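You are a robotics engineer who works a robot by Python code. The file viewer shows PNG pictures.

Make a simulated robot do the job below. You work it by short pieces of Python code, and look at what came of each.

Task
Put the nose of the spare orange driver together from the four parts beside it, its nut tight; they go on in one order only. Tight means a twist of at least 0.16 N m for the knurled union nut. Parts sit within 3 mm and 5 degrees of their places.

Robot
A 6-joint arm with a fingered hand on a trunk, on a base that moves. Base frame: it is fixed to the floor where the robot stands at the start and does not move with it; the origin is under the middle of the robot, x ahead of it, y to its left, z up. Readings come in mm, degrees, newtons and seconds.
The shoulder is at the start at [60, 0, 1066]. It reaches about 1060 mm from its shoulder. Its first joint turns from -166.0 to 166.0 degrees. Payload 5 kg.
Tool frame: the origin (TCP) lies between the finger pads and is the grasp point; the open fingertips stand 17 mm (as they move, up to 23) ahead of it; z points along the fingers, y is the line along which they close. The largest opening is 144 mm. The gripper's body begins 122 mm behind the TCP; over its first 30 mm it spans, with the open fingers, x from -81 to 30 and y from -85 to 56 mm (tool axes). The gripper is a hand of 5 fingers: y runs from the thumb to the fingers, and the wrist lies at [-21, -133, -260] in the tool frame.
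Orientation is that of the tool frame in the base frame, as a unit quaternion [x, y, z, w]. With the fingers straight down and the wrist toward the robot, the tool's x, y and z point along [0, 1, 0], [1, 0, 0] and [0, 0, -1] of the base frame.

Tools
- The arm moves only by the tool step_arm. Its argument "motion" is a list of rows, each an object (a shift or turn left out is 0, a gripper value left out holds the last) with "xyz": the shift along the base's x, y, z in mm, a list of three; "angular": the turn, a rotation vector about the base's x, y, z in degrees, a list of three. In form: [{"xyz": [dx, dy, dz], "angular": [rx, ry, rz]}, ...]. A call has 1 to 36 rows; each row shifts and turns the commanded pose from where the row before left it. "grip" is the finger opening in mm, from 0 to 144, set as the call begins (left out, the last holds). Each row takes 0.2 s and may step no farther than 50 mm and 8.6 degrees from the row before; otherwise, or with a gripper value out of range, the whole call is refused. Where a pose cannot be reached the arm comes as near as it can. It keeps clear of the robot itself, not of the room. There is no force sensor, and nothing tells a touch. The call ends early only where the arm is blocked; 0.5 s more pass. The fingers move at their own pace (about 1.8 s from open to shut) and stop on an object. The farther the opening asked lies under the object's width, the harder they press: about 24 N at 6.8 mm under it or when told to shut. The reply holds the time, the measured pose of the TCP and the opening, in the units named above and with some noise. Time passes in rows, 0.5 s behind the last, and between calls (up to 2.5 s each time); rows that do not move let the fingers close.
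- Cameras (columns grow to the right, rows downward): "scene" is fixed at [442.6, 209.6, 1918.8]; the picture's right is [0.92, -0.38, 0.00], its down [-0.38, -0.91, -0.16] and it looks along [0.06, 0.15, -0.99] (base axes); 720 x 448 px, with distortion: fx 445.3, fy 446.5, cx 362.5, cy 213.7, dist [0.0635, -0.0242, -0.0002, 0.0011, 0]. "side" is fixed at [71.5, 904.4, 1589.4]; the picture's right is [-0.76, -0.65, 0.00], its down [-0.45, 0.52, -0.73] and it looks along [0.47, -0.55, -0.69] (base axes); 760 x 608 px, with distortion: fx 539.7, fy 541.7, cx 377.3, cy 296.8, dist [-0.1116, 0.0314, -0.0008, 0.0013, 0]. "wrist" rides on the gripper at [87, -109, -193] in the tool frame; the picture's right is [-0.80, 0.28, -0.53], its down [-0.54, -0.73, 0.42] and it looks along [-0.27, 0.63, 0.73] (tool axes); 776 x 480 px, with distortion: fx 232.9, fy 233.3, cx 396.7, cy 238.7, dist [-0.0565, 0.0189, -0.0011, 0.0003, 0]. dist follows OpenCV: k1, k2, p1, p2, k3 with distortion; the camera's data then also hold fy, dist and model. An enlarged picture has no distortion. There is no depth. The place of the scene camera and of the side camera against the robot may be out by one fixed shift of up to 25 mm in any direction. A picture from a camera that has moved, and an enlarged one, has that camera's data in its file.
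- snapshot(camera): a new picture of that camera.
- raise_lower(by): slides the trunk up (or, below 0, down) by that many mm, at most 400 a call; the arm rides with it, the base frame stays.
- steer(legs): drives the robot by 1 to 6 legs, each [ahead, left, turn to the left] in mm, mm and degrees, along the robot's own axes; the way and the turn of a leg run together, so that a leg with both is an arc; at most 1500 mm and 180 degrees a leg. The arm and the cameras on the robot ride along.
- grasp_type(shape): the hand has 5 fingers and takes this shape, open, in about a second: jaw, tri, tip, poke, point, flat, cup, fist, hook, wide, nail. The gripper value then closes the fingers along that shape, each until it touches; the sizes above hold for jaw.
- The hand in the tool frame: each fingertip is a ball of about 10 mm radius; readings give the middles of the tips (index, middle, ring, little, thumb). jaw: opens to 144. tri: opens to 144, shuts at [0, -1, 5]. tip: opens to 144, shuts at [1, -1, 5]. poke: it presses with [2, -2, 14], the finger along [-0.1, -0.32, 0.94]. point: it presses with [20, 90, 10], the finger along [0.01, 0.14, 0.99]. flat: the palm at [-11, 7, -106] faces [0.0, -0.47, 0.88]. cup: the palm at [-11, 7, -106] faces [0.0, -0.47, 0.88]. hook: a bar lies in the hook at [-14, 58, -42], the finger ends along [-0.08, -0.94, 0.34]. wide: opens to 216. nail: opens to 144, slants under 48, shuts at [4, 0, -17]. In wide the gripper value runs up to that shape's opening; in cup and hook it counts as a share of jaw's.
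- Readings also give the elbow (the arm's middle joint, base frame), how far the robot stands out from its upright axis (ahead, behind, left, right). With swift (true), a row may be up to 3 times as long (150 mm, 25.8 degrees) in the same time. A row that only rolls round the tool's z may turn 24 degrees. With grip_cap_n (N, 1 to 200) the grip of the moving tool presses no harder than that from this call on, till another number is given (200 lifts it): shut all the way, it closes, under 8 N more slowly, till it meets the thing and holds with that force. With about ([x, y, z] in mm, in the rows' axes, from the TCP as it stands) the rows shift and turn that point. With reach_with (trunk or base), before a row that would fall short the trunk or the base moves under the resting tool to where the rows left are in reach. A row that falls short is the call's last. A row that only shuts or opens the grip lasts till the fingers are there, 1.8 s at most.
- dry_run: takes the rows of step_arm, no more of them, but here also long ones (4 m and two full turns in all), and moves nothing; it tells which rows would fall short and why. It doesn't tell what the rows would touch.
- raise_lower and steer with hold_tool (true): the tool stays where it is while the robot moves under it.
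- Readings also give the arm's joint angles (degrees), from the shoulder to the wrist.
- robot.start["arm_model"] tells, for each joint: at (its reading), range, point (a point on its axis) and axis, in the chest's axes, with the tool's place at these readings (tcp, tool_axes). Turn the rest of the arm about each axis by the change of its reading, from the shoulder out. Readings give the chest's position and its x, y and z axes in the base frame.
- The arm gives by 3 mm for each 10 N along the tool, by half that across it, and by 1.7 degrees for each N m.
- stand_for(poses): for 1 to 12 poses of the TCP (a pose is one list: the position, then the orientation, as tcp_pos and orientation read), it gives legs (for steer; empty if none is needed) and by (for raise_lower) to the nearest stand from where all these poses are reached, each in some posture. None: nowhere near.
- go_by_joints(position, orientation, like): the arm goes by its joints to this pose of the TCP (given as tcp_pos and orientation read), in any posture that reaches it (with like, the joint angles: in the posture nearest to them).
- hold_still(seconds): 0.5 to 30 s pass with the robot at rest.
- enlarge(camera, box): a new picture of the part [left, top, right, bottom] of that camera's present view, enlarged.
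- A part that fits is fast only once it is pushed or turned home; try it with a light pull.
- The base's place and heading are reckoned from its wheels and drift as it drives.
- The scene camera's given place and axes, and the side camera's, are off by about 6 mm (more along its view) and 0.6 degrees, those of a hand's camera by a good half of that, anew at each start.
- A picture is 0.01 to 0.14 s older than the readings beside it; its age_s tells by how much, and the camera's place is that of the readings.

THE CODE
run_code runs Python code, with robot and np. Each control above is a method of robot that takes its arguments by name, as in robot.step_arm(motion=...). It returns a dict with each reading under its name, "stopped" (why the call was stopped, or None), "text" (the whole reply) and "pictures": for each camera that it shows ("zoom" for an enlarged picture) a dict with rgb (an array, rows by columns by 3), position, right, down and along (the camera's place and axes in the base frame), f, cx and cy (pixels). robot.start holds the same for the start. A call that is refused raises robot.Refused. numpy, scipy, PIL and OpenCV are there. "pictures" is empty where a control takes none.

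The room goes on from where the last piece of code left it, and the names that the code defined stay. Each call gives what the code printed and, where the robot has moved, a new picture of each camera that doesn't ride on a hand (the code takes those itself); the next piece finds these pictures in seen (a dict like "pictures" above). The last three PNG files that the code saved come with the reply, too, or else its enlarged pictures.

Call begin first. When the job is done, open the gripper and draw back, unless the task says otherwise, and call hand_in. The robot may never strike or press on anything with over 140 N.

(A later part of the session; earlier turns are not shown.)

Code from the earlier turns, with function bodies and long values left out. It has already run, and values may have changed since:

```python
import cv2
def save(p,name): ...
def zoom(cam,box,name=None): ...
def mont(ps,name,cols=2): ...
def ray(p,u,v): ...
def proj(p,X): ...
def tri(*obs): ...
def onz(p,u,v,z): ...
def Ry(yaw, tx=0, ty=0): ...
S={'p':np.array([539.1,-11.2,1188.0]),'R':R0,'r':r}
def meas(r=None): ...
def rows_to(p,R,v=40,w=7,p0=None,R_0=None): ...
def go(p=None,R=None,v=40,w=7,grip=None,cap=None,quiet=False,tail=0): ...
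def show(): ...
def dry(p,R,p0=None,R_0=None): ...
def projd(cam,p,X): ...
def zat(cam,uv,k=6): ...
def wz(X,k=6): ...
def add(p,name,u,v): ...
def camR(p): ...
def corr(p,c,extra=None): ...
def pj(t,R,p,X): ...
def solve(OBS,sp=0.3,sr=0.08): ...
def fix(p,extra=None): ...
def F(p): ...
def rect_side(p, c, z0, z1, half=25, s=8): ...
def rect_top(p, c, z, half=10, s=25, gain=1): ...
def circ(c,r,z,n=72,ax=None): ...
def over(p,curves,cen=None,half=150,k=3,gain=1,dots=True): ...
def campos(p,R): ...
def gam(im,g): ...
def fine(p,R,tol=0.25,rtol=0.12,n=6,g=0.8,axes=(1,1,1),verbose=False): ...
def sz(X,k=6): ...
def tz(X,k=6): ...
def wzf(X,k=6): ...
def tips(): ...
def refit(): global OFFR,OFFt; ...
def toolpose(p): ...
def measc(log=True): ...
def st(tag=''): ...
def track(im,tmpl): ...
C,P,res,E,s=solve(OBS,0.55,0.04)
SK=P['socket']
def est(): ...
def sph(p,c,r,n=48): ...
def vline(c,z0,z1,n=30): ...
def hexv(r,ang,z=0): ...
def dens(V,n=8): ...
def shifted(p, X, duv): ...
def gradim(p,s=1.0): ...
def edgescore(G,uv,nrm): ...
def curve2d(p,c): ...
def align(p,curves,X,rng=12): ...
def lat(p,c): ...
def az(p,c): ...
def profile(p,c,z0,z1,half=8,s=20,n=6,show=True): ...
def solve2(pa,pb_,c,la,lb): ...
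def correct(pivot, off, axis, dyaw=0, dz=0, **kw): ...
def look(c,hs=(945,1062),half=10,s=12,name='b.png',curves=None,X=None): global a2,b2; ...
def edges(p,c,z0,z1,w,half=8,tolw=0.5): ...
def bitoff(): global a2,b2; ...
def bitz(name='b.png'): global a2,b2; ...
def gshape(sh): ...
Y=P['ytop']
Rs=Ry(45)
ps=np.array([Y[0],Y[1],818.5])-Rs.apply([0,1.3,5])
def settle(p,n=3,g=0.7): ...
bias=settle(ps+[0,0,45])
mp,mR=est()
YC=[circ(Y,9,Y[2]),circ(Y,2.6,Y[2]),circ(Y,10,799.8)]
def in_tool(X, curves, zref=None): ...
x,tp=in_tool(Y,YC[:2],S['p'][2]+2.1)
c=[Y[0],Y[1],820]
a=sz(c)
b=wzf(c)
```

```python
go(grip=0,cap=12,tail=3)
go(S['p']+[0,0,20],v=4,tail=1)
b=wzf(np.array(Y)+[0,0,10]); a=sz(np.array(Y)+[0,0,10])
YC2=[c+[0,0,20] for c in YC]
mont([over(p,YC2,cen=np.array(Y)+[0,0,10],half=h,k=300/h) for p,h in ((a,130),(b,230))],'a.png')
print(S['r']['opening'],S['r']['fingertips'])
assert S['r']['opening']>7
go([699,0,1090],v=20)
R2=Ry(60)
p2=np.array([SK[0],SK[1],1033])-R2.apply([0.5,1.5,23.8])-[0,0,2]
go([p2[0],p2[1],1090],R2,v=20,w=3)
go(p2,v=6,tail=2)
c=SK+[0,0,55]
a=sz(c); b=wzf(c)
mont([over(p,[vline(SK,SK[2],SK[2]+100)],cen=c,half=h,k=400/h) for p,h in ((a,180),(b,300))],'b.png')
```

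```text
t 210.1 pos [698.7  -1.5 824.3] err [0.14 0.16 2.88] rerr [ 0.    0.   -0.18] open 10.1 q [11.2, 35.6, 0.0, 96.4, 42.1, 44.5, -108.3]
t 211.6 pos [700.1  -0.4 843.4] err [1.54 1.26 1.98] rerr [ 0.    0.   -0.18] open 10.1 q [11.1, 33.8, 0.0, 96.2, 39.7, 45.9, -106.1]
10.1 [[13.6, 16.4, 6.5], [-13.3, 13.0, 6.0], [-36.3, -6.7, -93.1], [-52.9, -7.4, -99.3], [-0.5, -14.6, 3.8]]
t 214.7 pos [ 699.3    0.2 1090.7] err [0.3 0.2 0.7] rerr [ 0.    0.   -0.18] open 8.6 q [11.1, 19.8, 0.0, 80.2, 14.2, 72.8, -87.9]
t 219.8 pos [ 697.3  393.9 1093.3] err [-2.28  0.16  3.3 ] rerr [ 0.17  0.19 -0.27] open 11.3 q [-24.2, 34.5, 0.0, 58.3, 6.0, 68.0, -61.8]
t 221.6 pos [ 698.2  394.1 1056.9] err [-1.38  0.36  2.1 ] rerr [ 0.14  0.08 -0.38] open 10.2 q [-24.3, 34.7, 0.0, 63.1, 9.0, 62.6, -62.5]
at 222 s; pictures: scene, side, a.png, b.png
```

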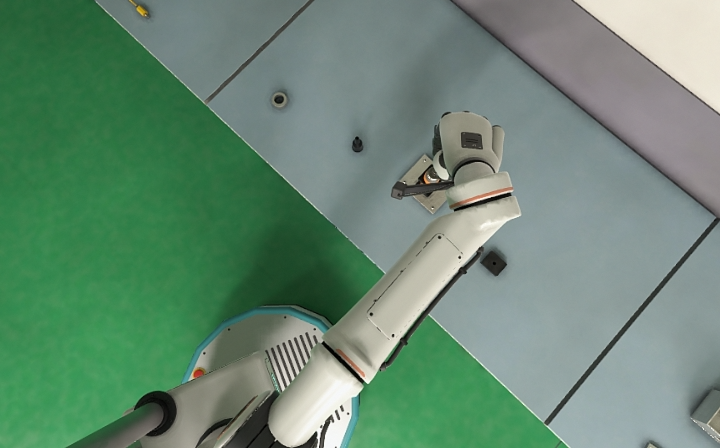

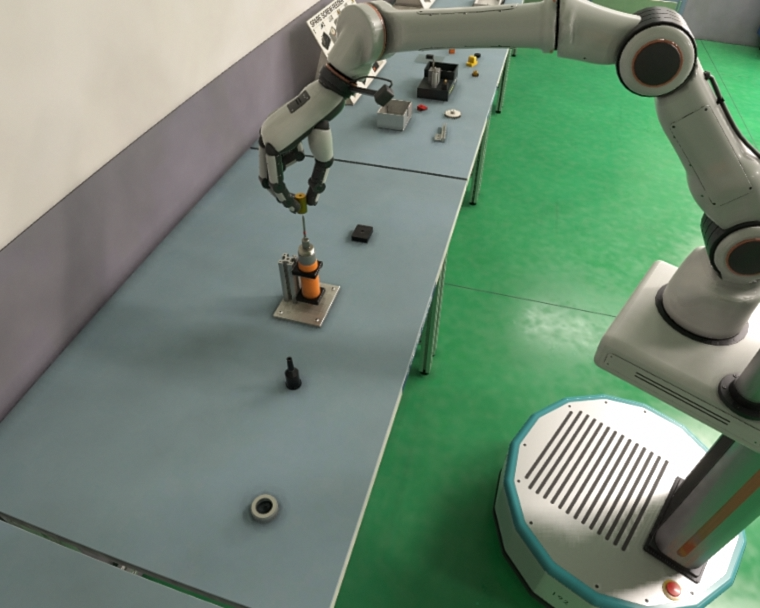

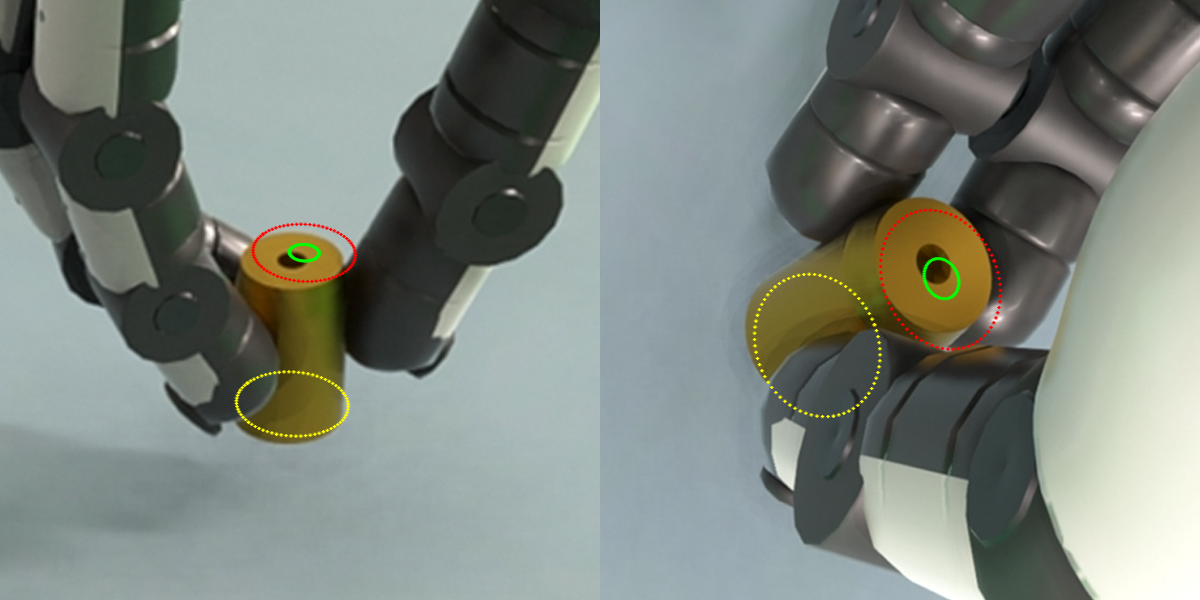

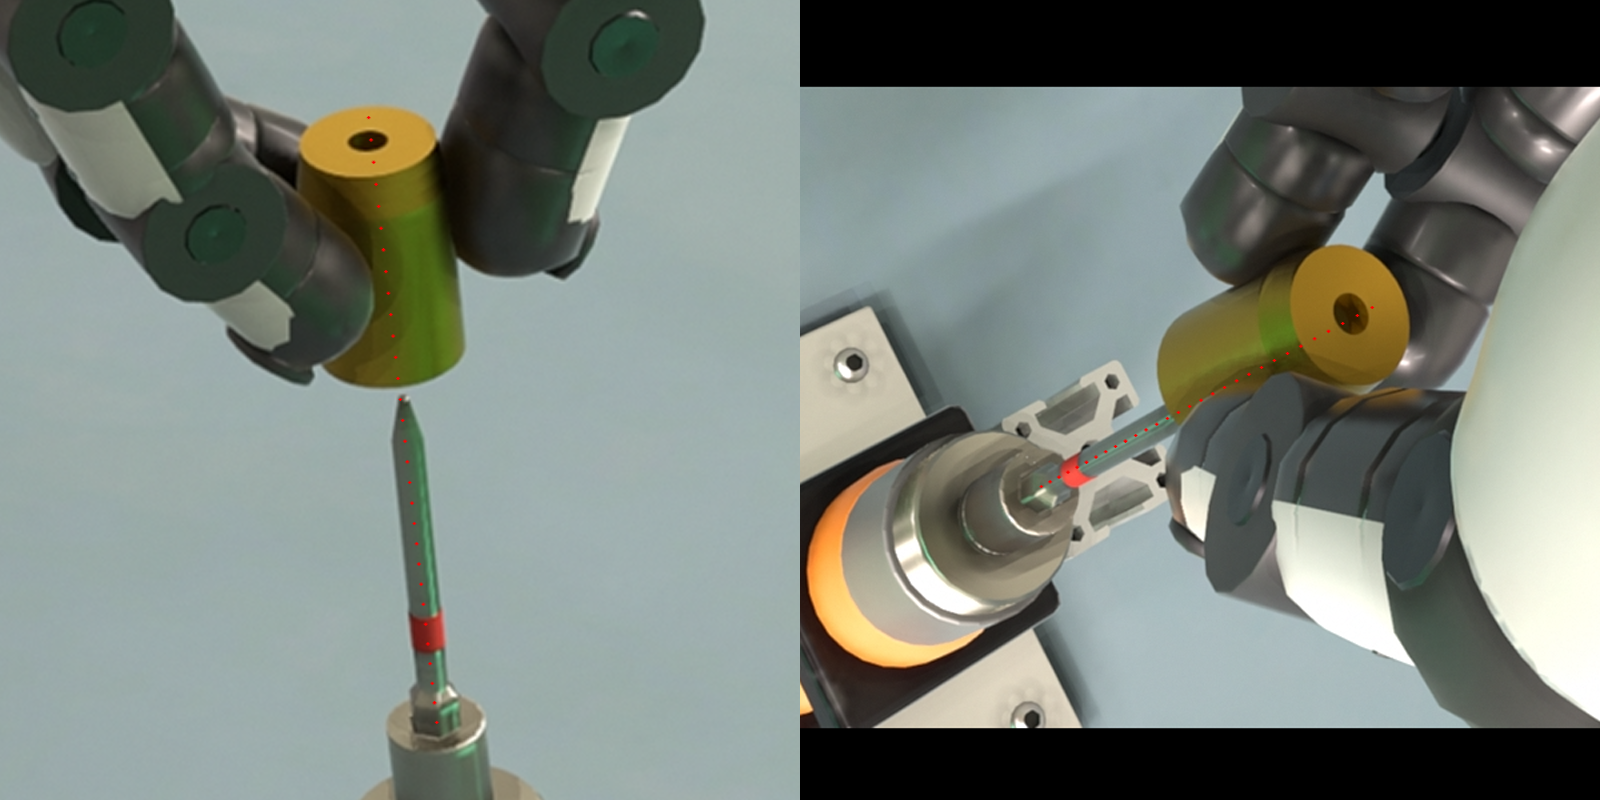

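```python
BOSS=[circ(SK,7,SK[2]-0.3),circ(SK,14.5,951)]
b2=align(b,BOSS,SK,rng=14); a2=a; print(b2['duv'])
mont([over(b2,BOSS+[circ(SK,15,950.5),circ(SK,16.5,939)],half=130,k=3),over(a2,BOSS,half=130,k=3)],'a.png')
mont([rect_side(p,SK,960,1085,18,10) for p in (a2,b2)],'b.png')
print(profile(a2,SK,1032,1035,14),profile(a2,SK,1063,1065,14,n=8),profile(a2,SK,1005,1012))
print(profile(b2,SK,1030,1036,14),profile(b2,SK,1063,1066,14,n=8),profile(b2,SK,1000,1008))
```

```text
[-1.2  3.8]
[(-13.75, -166), (-5.8, 26), (-3.4, -34), (-2.65, 22), (5.75, 24), (9.5, 201)] [(-12.05, 52), (-11.0, 42), (-9.4, 99), (-2.95, -208), (-1.6, -49), (2.05, 209), (8.45, 153), (9.6, -243)] [(-2.5, 22), (-1.85, -275), (-1.15, 17), (1.35, 60), (1.85, -53), (2.45, 257)]
[(-12.2, -224), (-3.65, -35), (-1.6, -59), (1.1, 27), (2.1, -50), (2.6, 120)] [(-10.25, 311), (-3.7, -171), (1.4, 124), (7.65, 93), (9.1, 74), (9.65, -133), (10.05, 120), (11.4, -42)] [(-6.55, -175), (-4.35, 213), (-2.5, -287), (2.2, -224), (4.4, 255), (6.25, -181)]
at 222 s; pictures: a.png, b.png
```

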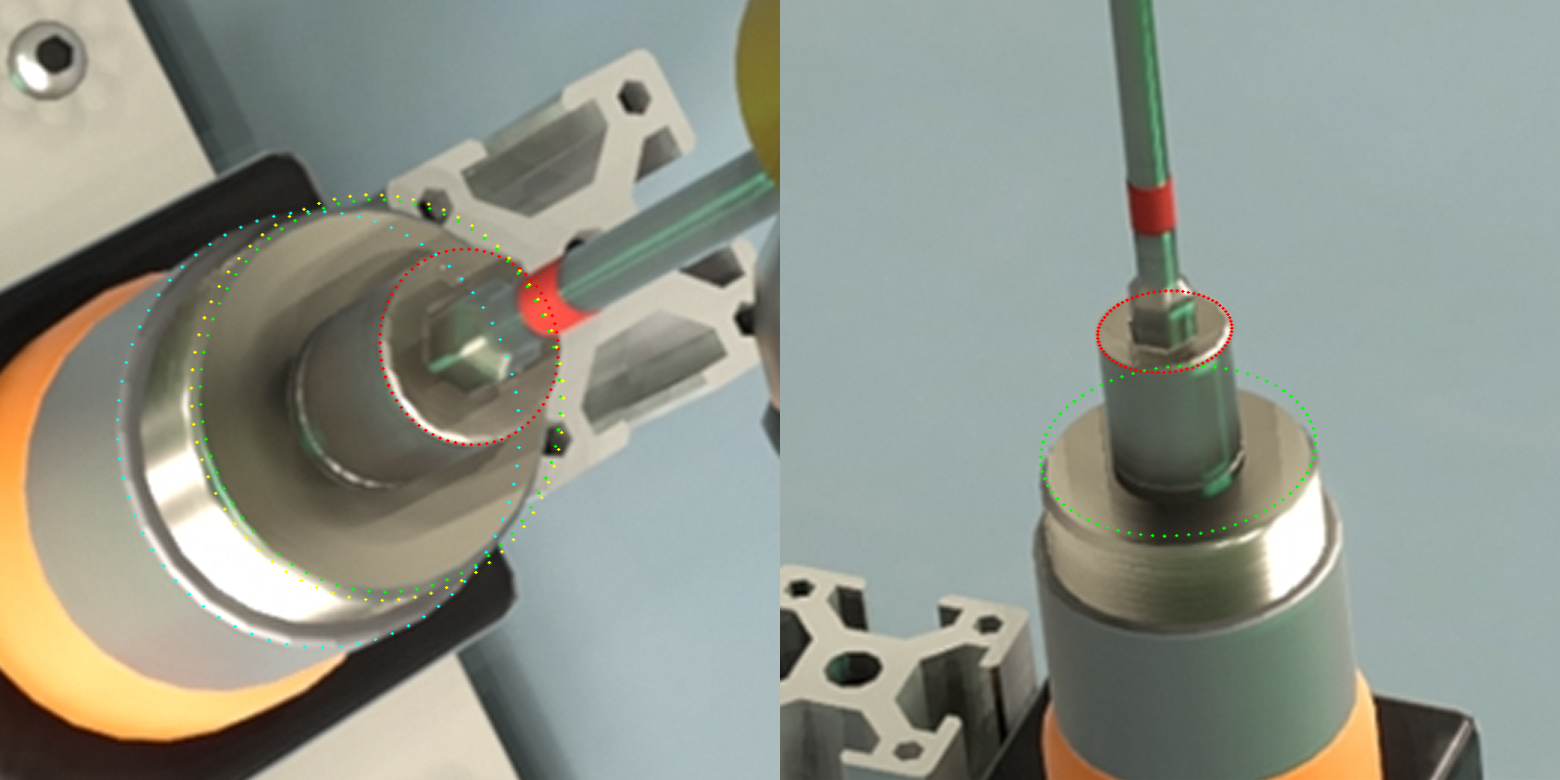

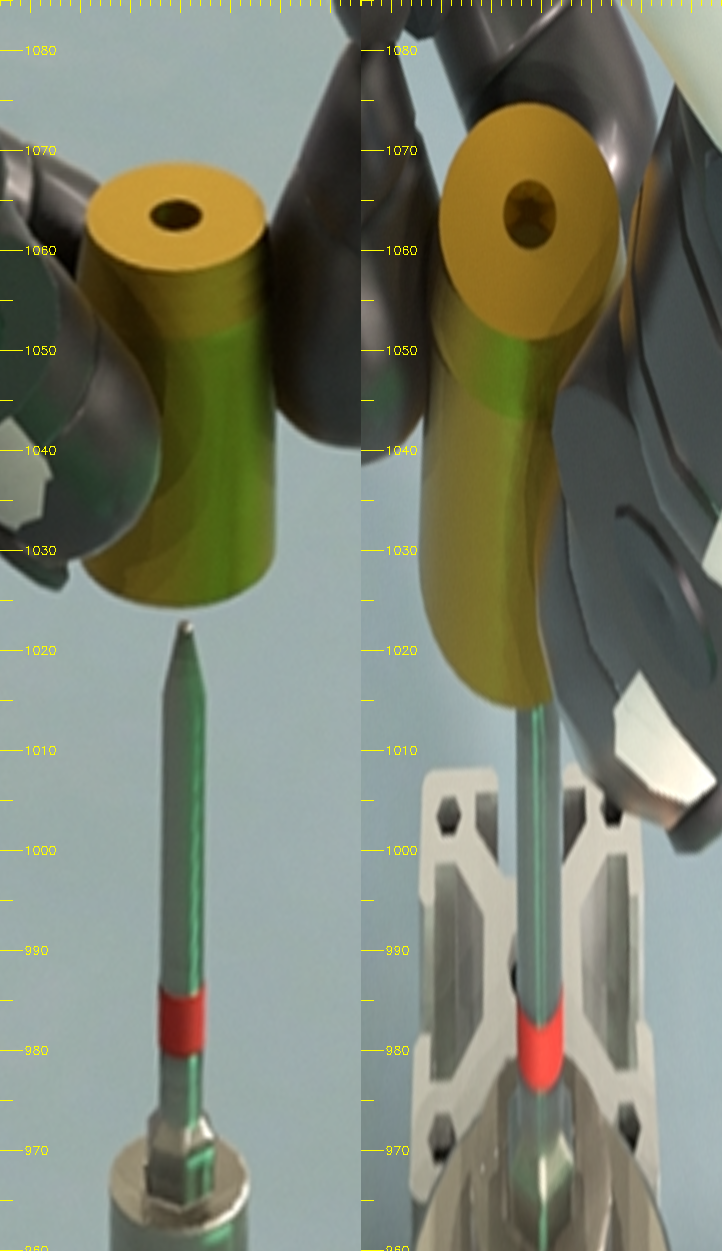

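```python
BOSS=[circ(SK,7,SK[2]-0.3),circ(SK,14.5,949)]
bot=solve2(a2,b2,SK,-0.5,-2.15); top=solve2(a2,b2,SK,-0.45,-1.15); aim=solve2(a2,b2,SK,0.3,-0.15)
correct([SK[0]+bot[0],SK[1]+bot[1],1032],bot-aim,[*(top-bot),31.5],dz=-4,v=2,w=1,tail=1)
go(S['p']+[0,0,-12],v=3,tail=1)
def sleeve_look(zt):
    global a2,b2
    c=np.array([SK[0],SK[1],(zt+950)/2]); a2=sz(c); b2=align(wzf(c),BOSS,SK,rng=14); print('duv',b2['duv'])
    mont([rect_side(p,SK,935,max(zt+20,1030),18,10) for p in (a2,b2)],'b.png')
    print('side bot',profile(a2,SK,zt-31,zt-28,14,n=4),'top',profile(a2,SK,zt-0.7,zt+0.7,14,n=7))
    print('wrist bot',profile(b2,SK,zt-31,zt-27,14,n=4),'top',profile(b2,SK,zt-0.7,zt+0.7,14,n=7))
sleeve_look(1047.5)
```

```text
t 222.7 pos [ 700.1  392.5 1053.5] err [0.22 0.01 2.61] rerr [ 0.07  0.15 -0.38] open 10.2 q [-25.0, 34.0, 0.0, 64.3, 7.6, 60.6, -61.4]
t 223.8 pos [ 697.   392.8 1040. ] err [-2.88  0.31  1.11] rerr [ 0.07  0.15 -0.38] open 10.2 q [-25.0, 34.2, 0.0, 65.9, 8.7, 58.7, -61.8]
duv [-6.6  3.2]
side bot [(-12.95, -271), (-3.8, 34), (-2.2, -49), (10.25, 209)] top [(-11.9, 52), (-9.75, 71), (-8.7, 99), (-2.3, -282), (2.75, 295), (9.1, 162), (9.95, -265)]
wrist bot [(-9.75, -301), (0.7, -57), (4.9, 93), (13.8, 40)] top [(-8.9, 241), (-2.35, -216), (2.8, 171), (9.05, 112), (10.35, 128), (10.85, -187), (11.2, 119)]
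at 224 s; pictures: scene, side, b.png
```

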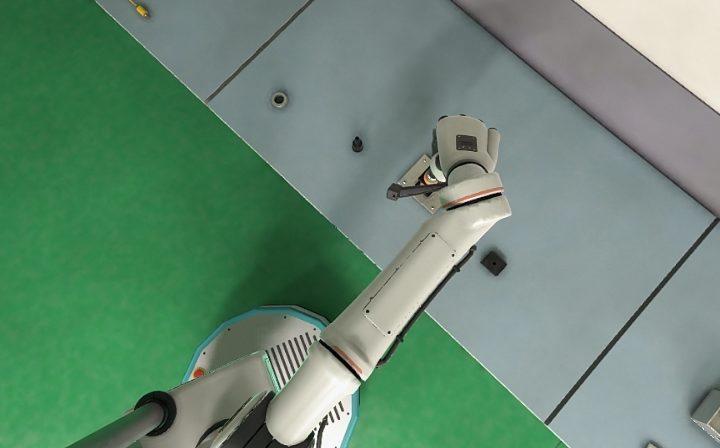

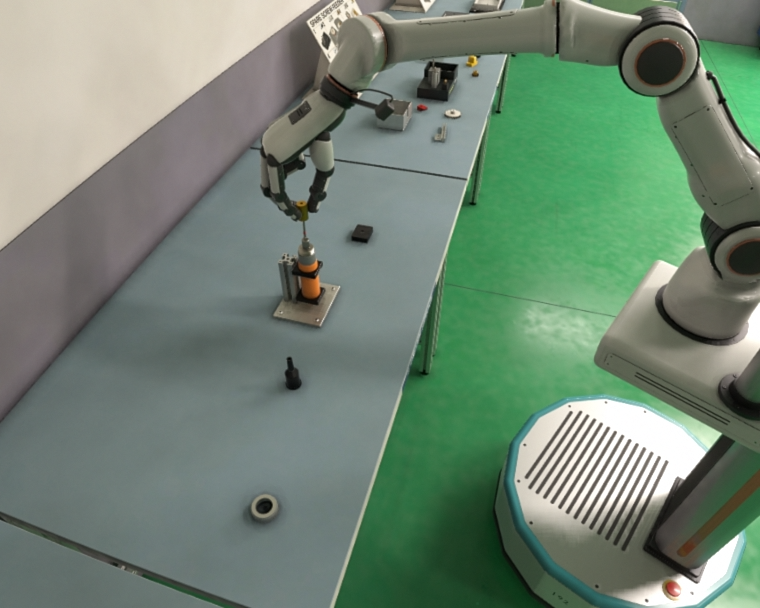

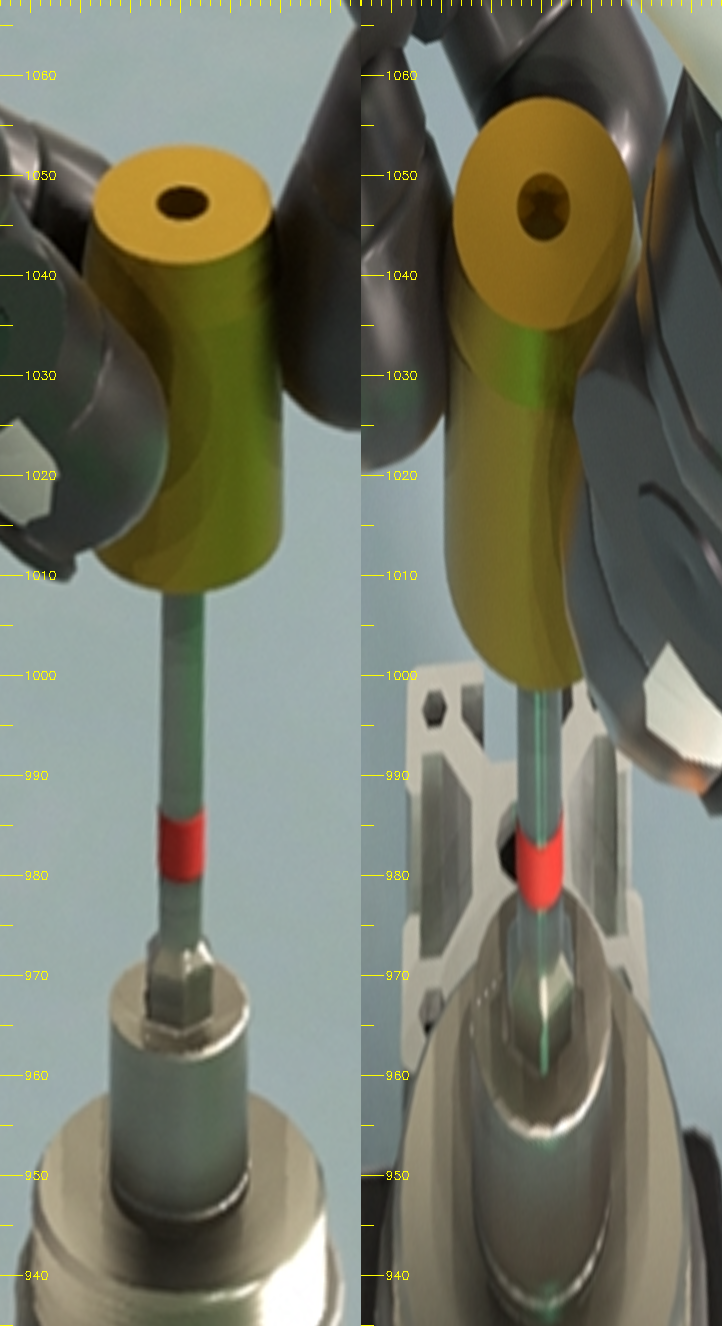

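```python
def ytop_z():
    # centre of the yellow top face in the side view
    im=rect_side(a2,SK,960,1070,14,10).astype(int); m=(im[...,0]>150)&(im[...,1]>110)&(im[...,2]<90)&(im[...,0]-im[...,1]>15); m[:,:60]=False; m[:15]=False
    m=cv2.morphologyEx(m.astype(np.uint8),cv2.MORPH_OPEN,np.ones((5,5),np.uint8))
    ys=np.nonzero(m.sum(1)>10)[0]; return 1070-(ys.min()+ys.max())/20
print(ytop_z(),S['p'][2])
zt=1047.2
for dz in [12,10,8]:
    go(S['p']+[0,0,-dz],v=2,tail=1,quiet=True); zt-=dz; sleeve_look(zt); z=ytop_z(); print('expected',zt,'seen',z)
    if z-zt>2: break
```

```text
1047.05 1038.8909973634213
duv [-2.8 -1. ]
side bot [(-12.0, -276), (-3.5, 28), (-1.4, -50), (11.25, 202)] top [(-13.7, -95), (-9.3, 60), (-7.7, 237), (-1.15, -195), (-0.3, -66), (3.6, 188), (10.1, -178)]
wrist bot [(-10.05, -309), (0.5, -64), (4.75, 103), (13.7, 47)] top [(-9.15, 261), (-2.55, -240), (2.65, 178), (9.0, 143), (10.35, 142), (10.85, -209), (11.2, 137)]
expected 1035.2 seen 1035.9
duv [-0.   2.4]
side bot [(-13.8, -148), (-6.0, 29), (-3.5, -41), (10.0, 202)] top [(-10.7, 41), (-9.3, 247), (-2.4, -78), (0.15, 38), (1.1, 84), (8.05, -299), (8.8, 60)]
wrist bot [(-9.35, -293), (1.7, -60), (5.35, -57), (5.85, 129)] top [(-8.25, 354), (-1.5, -169), (2.8, 124), (9.6, 261), (10.1, -258), (10.65, 100), (11.2, -162)]
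expected 1025.2 seen 1026.75
duv [-1.   0.6]
side bot [(-13.55, -280), (-12.9, 29), (-2.9, -47), (10.3, 216)] top [(-10.85, 50), (-9.3, 217), (-3.45, 54), (-2.65, -161), (1.9, 146), (2.85, -63), (8.45, -315)]
wrist bot [(-13.6, 161), (-11.55, -172), (-10.1, -80), (4.65, 125)] top [(-9.2, 363), (-2.75, -254), (2.45, 180), (8.8, 200), (9.15, -205), (10.15, 129), (10.65, -186)]
expected 1017.2 seen 1018.05
at 228 s; pictures: scene, side, b.png
```

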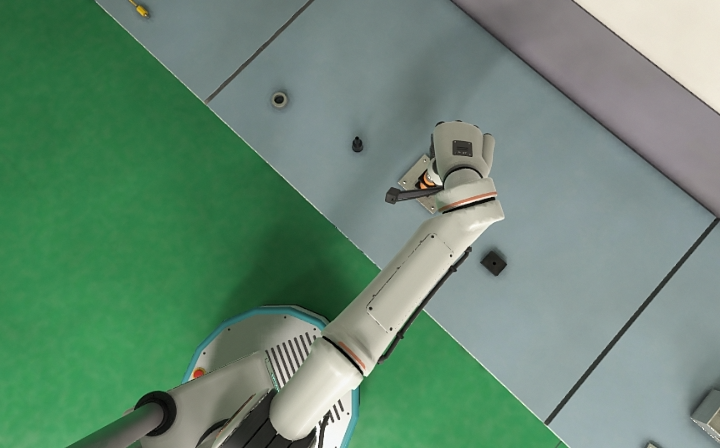

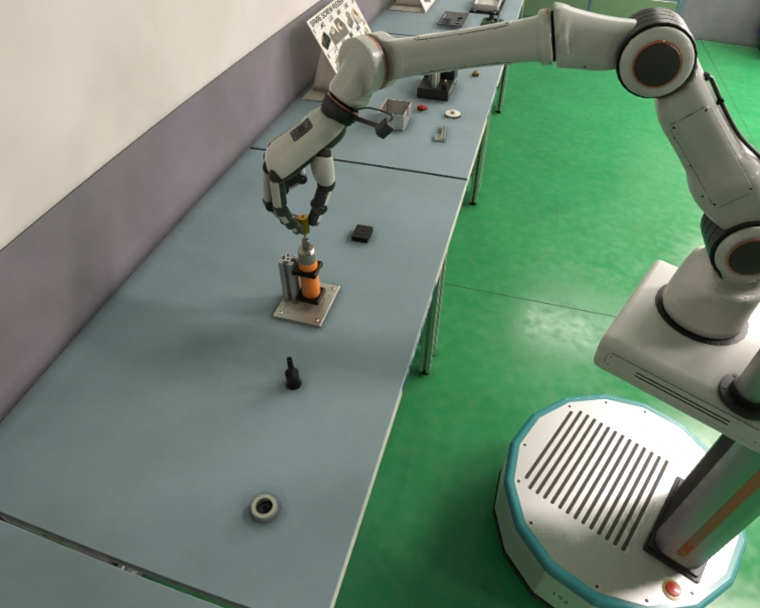

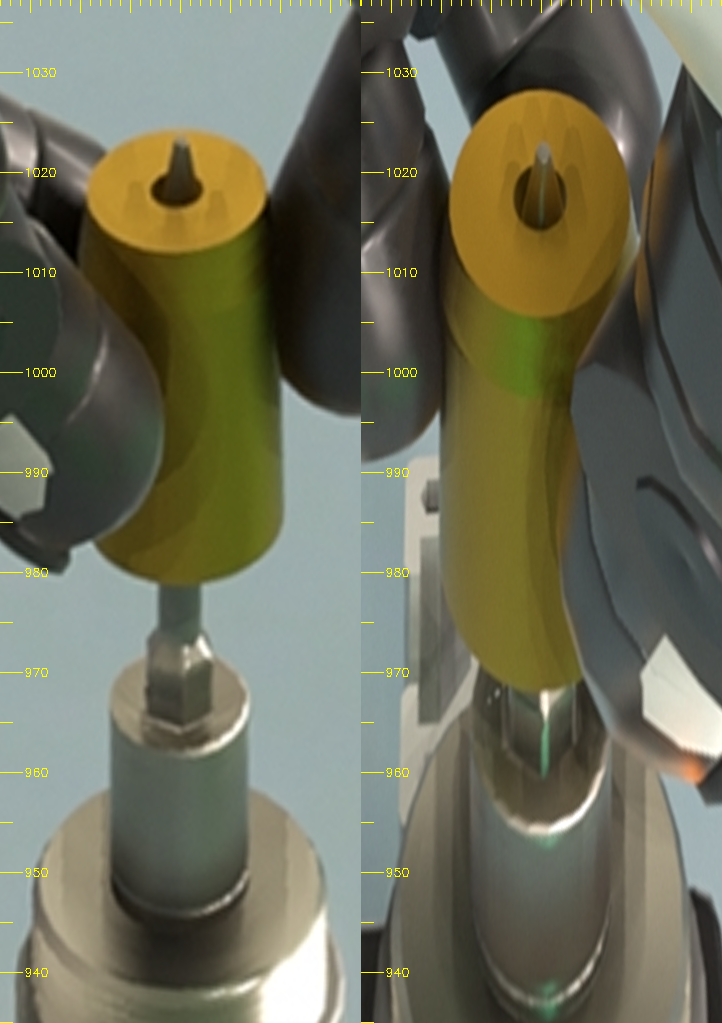

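```python
bot=solve2(a2,b2,SK,0.3,-0.05); top=solve2(a2,b2,SK,-0.35,-0.15)
correct([SK[0],SK[1],1014],[0,0],[*(top-bot),32],dz=-8,v=2,w=1,quiet=True)
go(S['p']+[0,0,-8],v=2,tail=1); zt=1002; sleeve_look(zt); print(ytop_z())
```

```text
t 230.2 pos [698.9 393.  993.9] err [-1.07  0.46  1.04] rerr [-0.02  0.04 -0.36] open 10.3 q [-25.1, 34.3, 0.0, 72.4, 14.3, 50.2, -63.9]
duv [-0. -2.]
side bot [(-13.45, -187), (-12.7, -68), (-2.55, -62), (10.15, 216)] top [(-10.45, 68), (-10.15, 71), (-9.25, 127), (-2.55, -148), (2.55, 229), (8.8, 105), (9.5, -201)]
wrist bot [(-13.5, 108), (-12.45, -224), (0.2, -57), (4.45, 112)] top [(-9.45, 283), (-9.1, -123), (-2.85, -139), (8.4, 131), (8.7, -132), (10.65, -206), (11.0, 177)]
1001.95
at 230 s; pictures: scene, side, b.png
```

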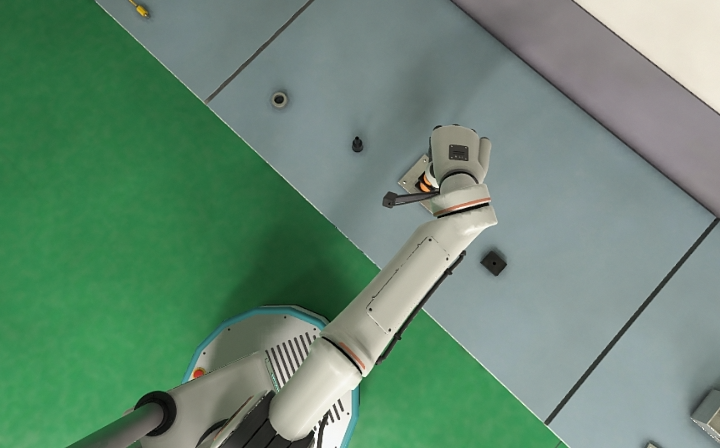

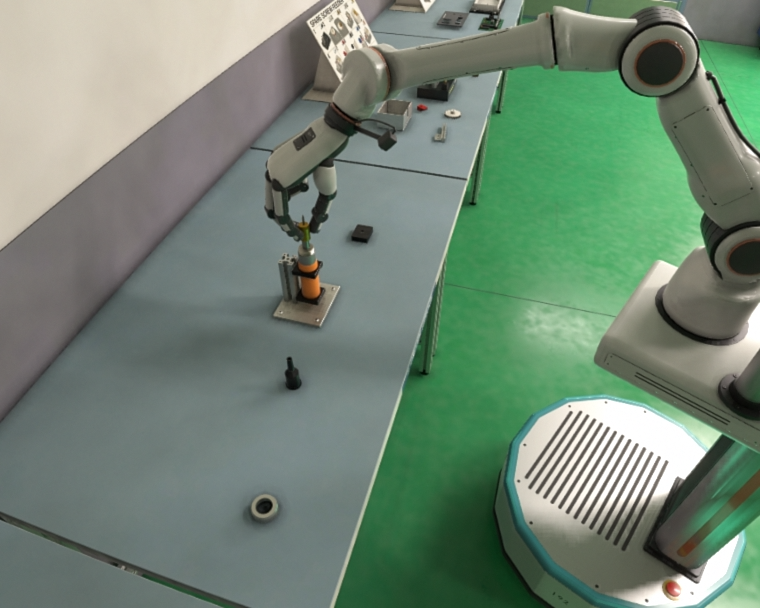

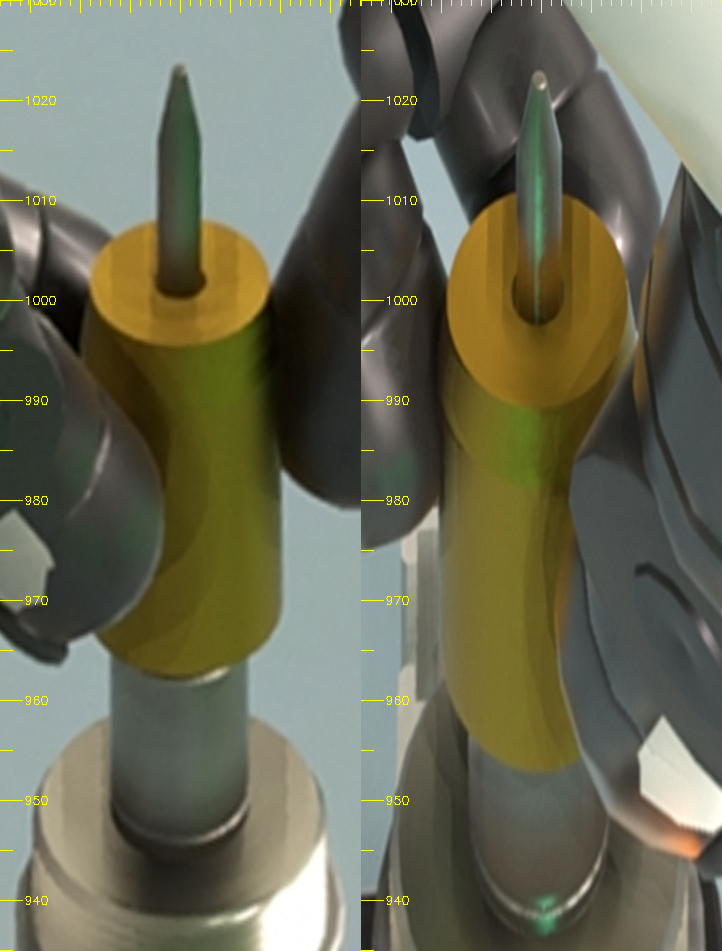

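```python
def sl(name='b.png'):
    global a2,b2
    c=np.array([SK[0],SK[1],980]); a2=sz(c); b2=align(wzf(c),[circ(SK,14.5,949)],SK,rng=10)
    mont([rect_side(p,SK,925,1030,20,10) for p in (a2,b2)],name)
    z=ytop_z(); print('cmd',S['p'],'est',est()[0],'top',z,'lag',round(z-S['p'][2]-8.8,1)); return z-S['p'][2]-8.8
for i in range(9):
    go(S['p']+[0,0,-3],v=1.5,tail=1,quiet=True)
    if sl()>2.2: break
```

```text
cmd [699.97 392.54 989.86] est [698.83 393.06 992.37] top 999.15 lag 0.5
cmd [699.97 392.54 986.86] est [699.31 391.38 989.23] top 996.85 lag 1.2
cmd [699.97 392.54 983.86] est [698.95 391.9  986.85] top 994.0 lag 1.3
cmd [699.97 392.54 980.86] est [698.88 392.35 983.84] top 991.0 lag 1.3
cmd [699.97 392.54 977.86] est [698.96 391.61 979.91] top 988.0 lag 1.3
cmd [699.97 392.54 974.86] est [699.93 392.22 976.74] top 984.6 lag 0.9
cmd [699.97 392.54 971.86] est [699.18 392.37 973.45] top 981.65 lag 1.0
cmd [699.97 392.54 968.86] est [698.73 392.55 973.01] top 981.55 lag 3.9
at 237 s; pictures: scene, side, b.png
```

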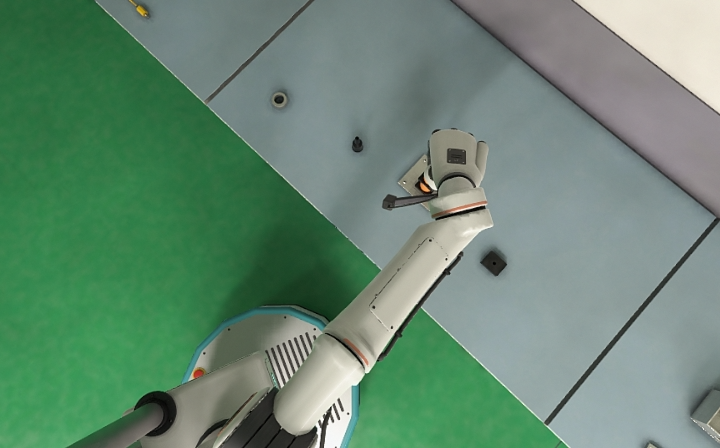

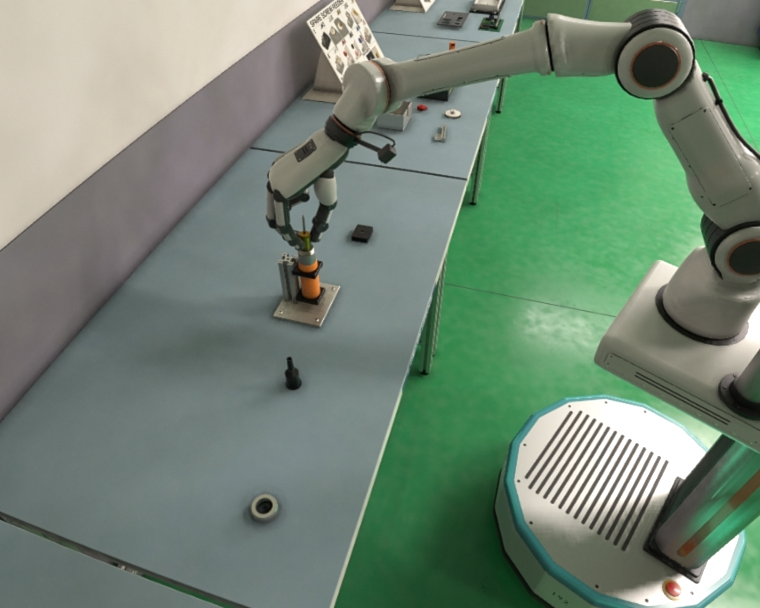

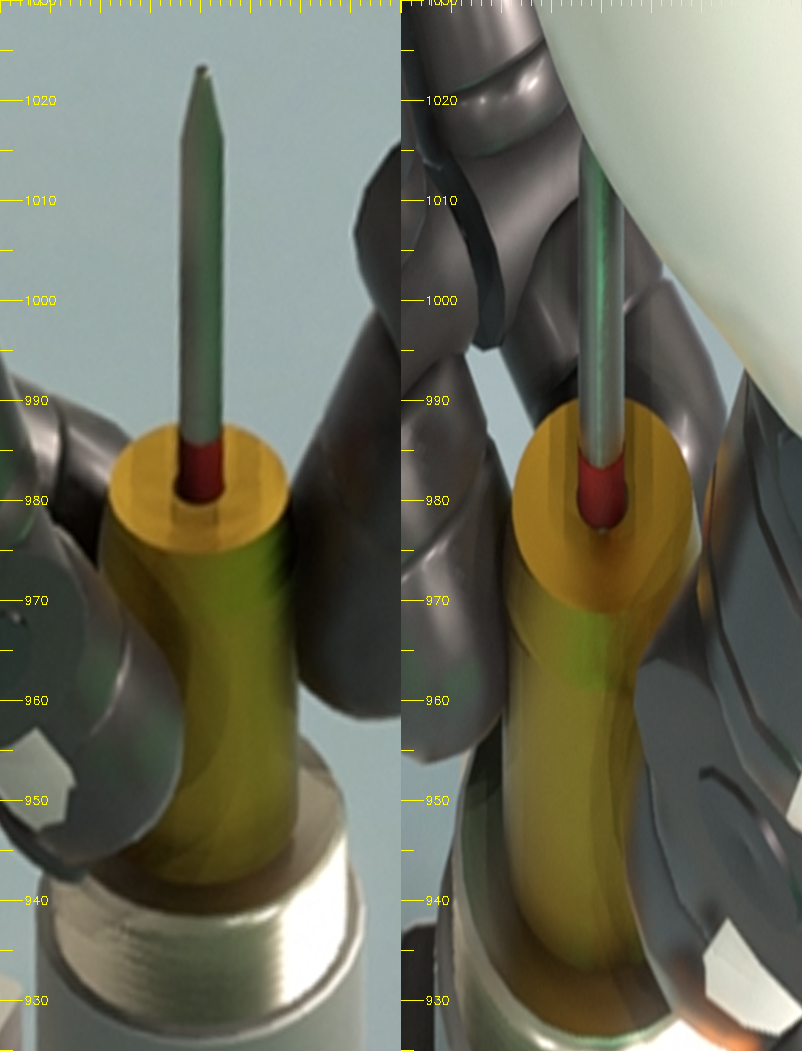

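```python
go(S['p']+[0,0,3],v=1.5,quiet=True)
go(grip=45,tail=5)
go(S['p']+[0,0,90],v=10)
sl('a.png')
N=P['nosetop']; Rn=Ry(60)
go([N[0],N[1],1065],Rn,quiet=True)
pn=np.array([N[0],N[1],821.5])-Rn.apply([0,1.5,5])
go(pn+[0,0,80],grip=50,v=25,tail=1)
bias=settle(pn+[0,0,80])
NC=[circ(N,5,N[2]),circ(N,3,N[2]),circ(N,12.5,832),circ(N,6,842),circ(N,14.5,802.3),circ(N,14.5,799.8)]
c=[N[0],N[1],835]; a=sz(c); b=align(wzf(c),NC[:4],N)
mont([over(p,NC,cen=c,half=h,k=400/h,gain=1.6) for p,h in ((a,150),(b,160))],'b.png')
```

```text
t 240.6 pos [697.4 392.9 973.5] err [-2.57  0.36  1.64] rerr [-0.02  0.04 -0.36] open 44.2 q [-25.1, 35.2, 0.0, 74.0, 16.4, 47.6, -64.9]
t 242.9 pos [ 698.4  391.9 1063. ] err [-1.57 -0.64  1.14] rerr [-0.02  0.04 -0.36] open 44.2 q [-25.0, 32.5, 0.0, 65.6, 8.1, 59.5, -61.6]
cmd [ 699.97  392.54 1061.86] est [ 697.78  392.04 1063.27] top 980.95 lag -89.7
t 246.3 pos [576.9 560.5 907.5] err [-2.91 -0.2   1.  ] rerr [-0.05  0.25 -0.27] open 48.9 q [-42.7, 38.9, 0.0, 77.4, 12.3, 34.4, -40.9]
settle [579.92 560.99 907.16] err [0.11 0.29 0.66] bias [-2.44 -0.38  1.01]
at 248 s; pictures: scene, side, a.png, b.png
```

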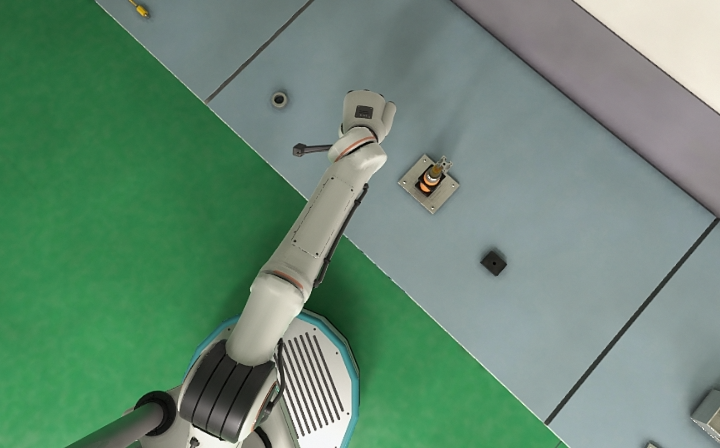

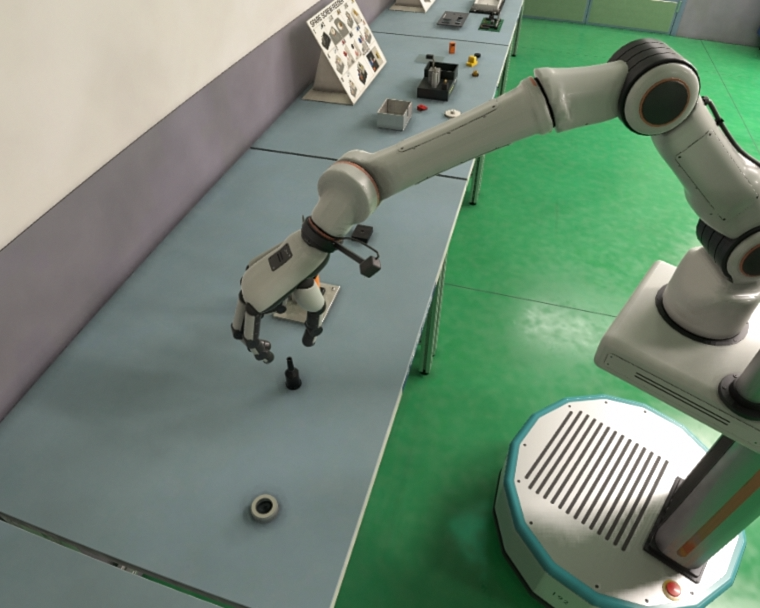

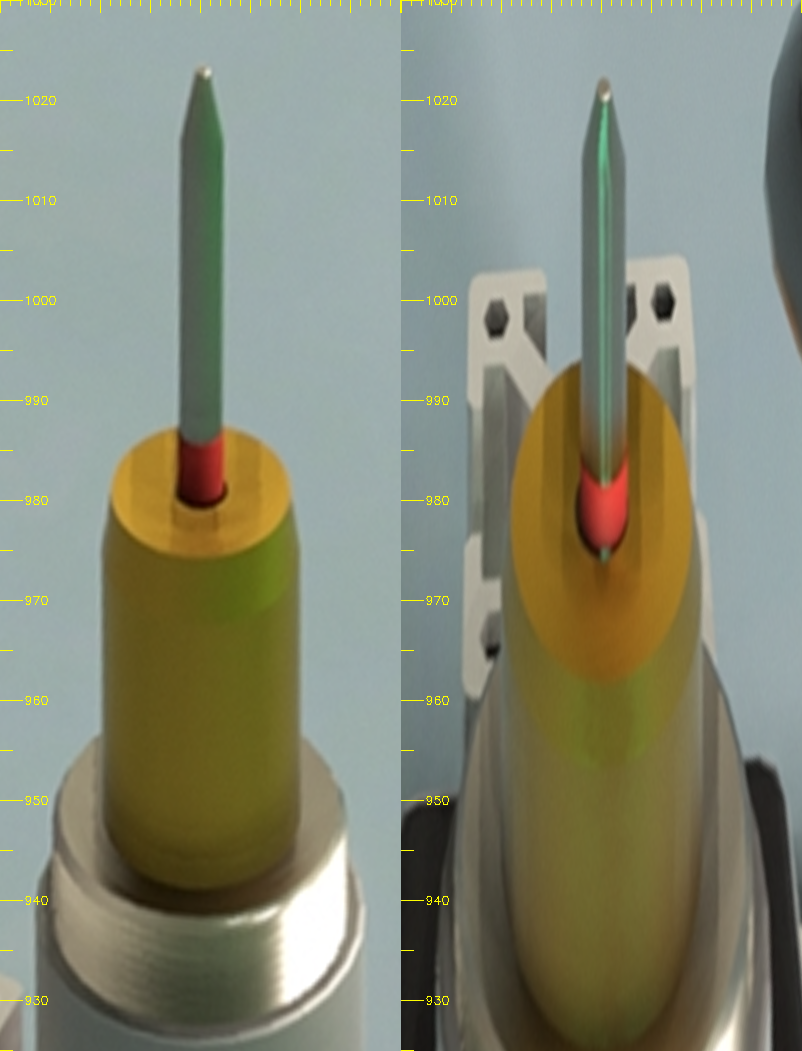

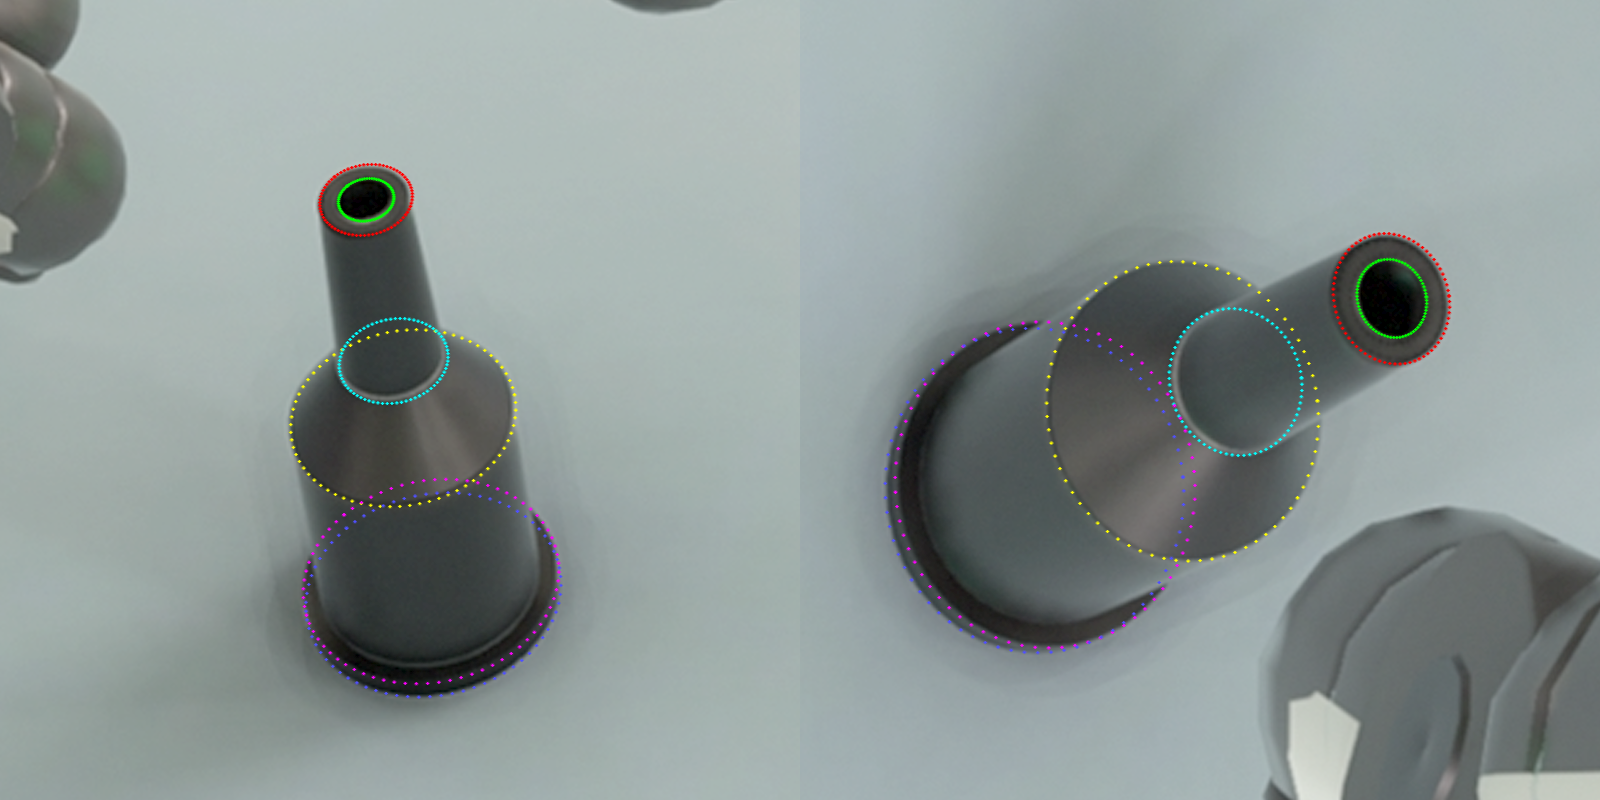

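```python
go(pn-bias,v=10,tail=2)
Xn=np.array([N[0],N[1],832])
for i in range(3):
    x,tp=in_tool(Xn,[NC[2],NC[3],NC[4]]); print(x,tp)
    e=x[:2]-[0,1.8]
    if np.linalg.norm(e)<0.8: break
    go(S['p']+Rn.apply([*(0.7*e),0]),tail=1,quiet=True)
go(grip=30,tail=3)
go(grip=0,cap=7,tail=9)
print(S['r']['fingertips'])
go(grip=0,cap=12,tail=3)
c=[N[0],N[1],830]; a=sz(c); b=align(wzf(c),NC[2:5],Xn)
mont([over(p,NC,cen=c,half=h,k=400/h,gain=1.6) for p,h in ((a,170),(b,240))],'b.png')
```

```text
t 250.2 pos [580.9 560.3 826.6] err [-1.35 -0.78  1.11] rerr [-0.19  0.17 -0.27] open 48.9 q [-42.6, 45.2, 0.0, 79.1, 21.4, 26.0, -46.5]
[ 0.34  2.56 -4.78] [579.55 559.61 827.23]
[ 0.42  0.81 -4.77] [580.5  561.07 827.24]
[ 0.29  1.31 -4.85] [580.14 560.72 827.15]
t 253.0 pos [579.9 560.4 827.1] err [-1.81 -0.81  1.61] rerr [-0.19  0.17 -0.27] open 29.8 q [-42.6, 45.2, 0.0, 79.0, 21.1, 26.1, -46.2]
t 255.6 pos [579.9 560.4 827.2] err [-1.81 -0.81  1.71] rerr [-0.19  0.17 -0.27] open 14.7 q [-42.6, 45.2, 0.0, 79.0, 21.1, 26.1, -46.2]
[[12.6, 18.0, 6.0], [-11.4, 17.7, 6.1], [-36.7, -7.9, -90.0], [-51.7, -8.7, -97.9], [1.2, -20.3, 3.7]]
t 256.5 pos [580.  560.4 827.2] err [-1.71 -0.81  1.71] rerr [-0.19  0.17 -0.27] open 15.0 q [-42.6, 45.2, 0.0, 79.0, 21.1, 26.1, -46.2]
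at 257 s; pictures: scene, side, b.png
```

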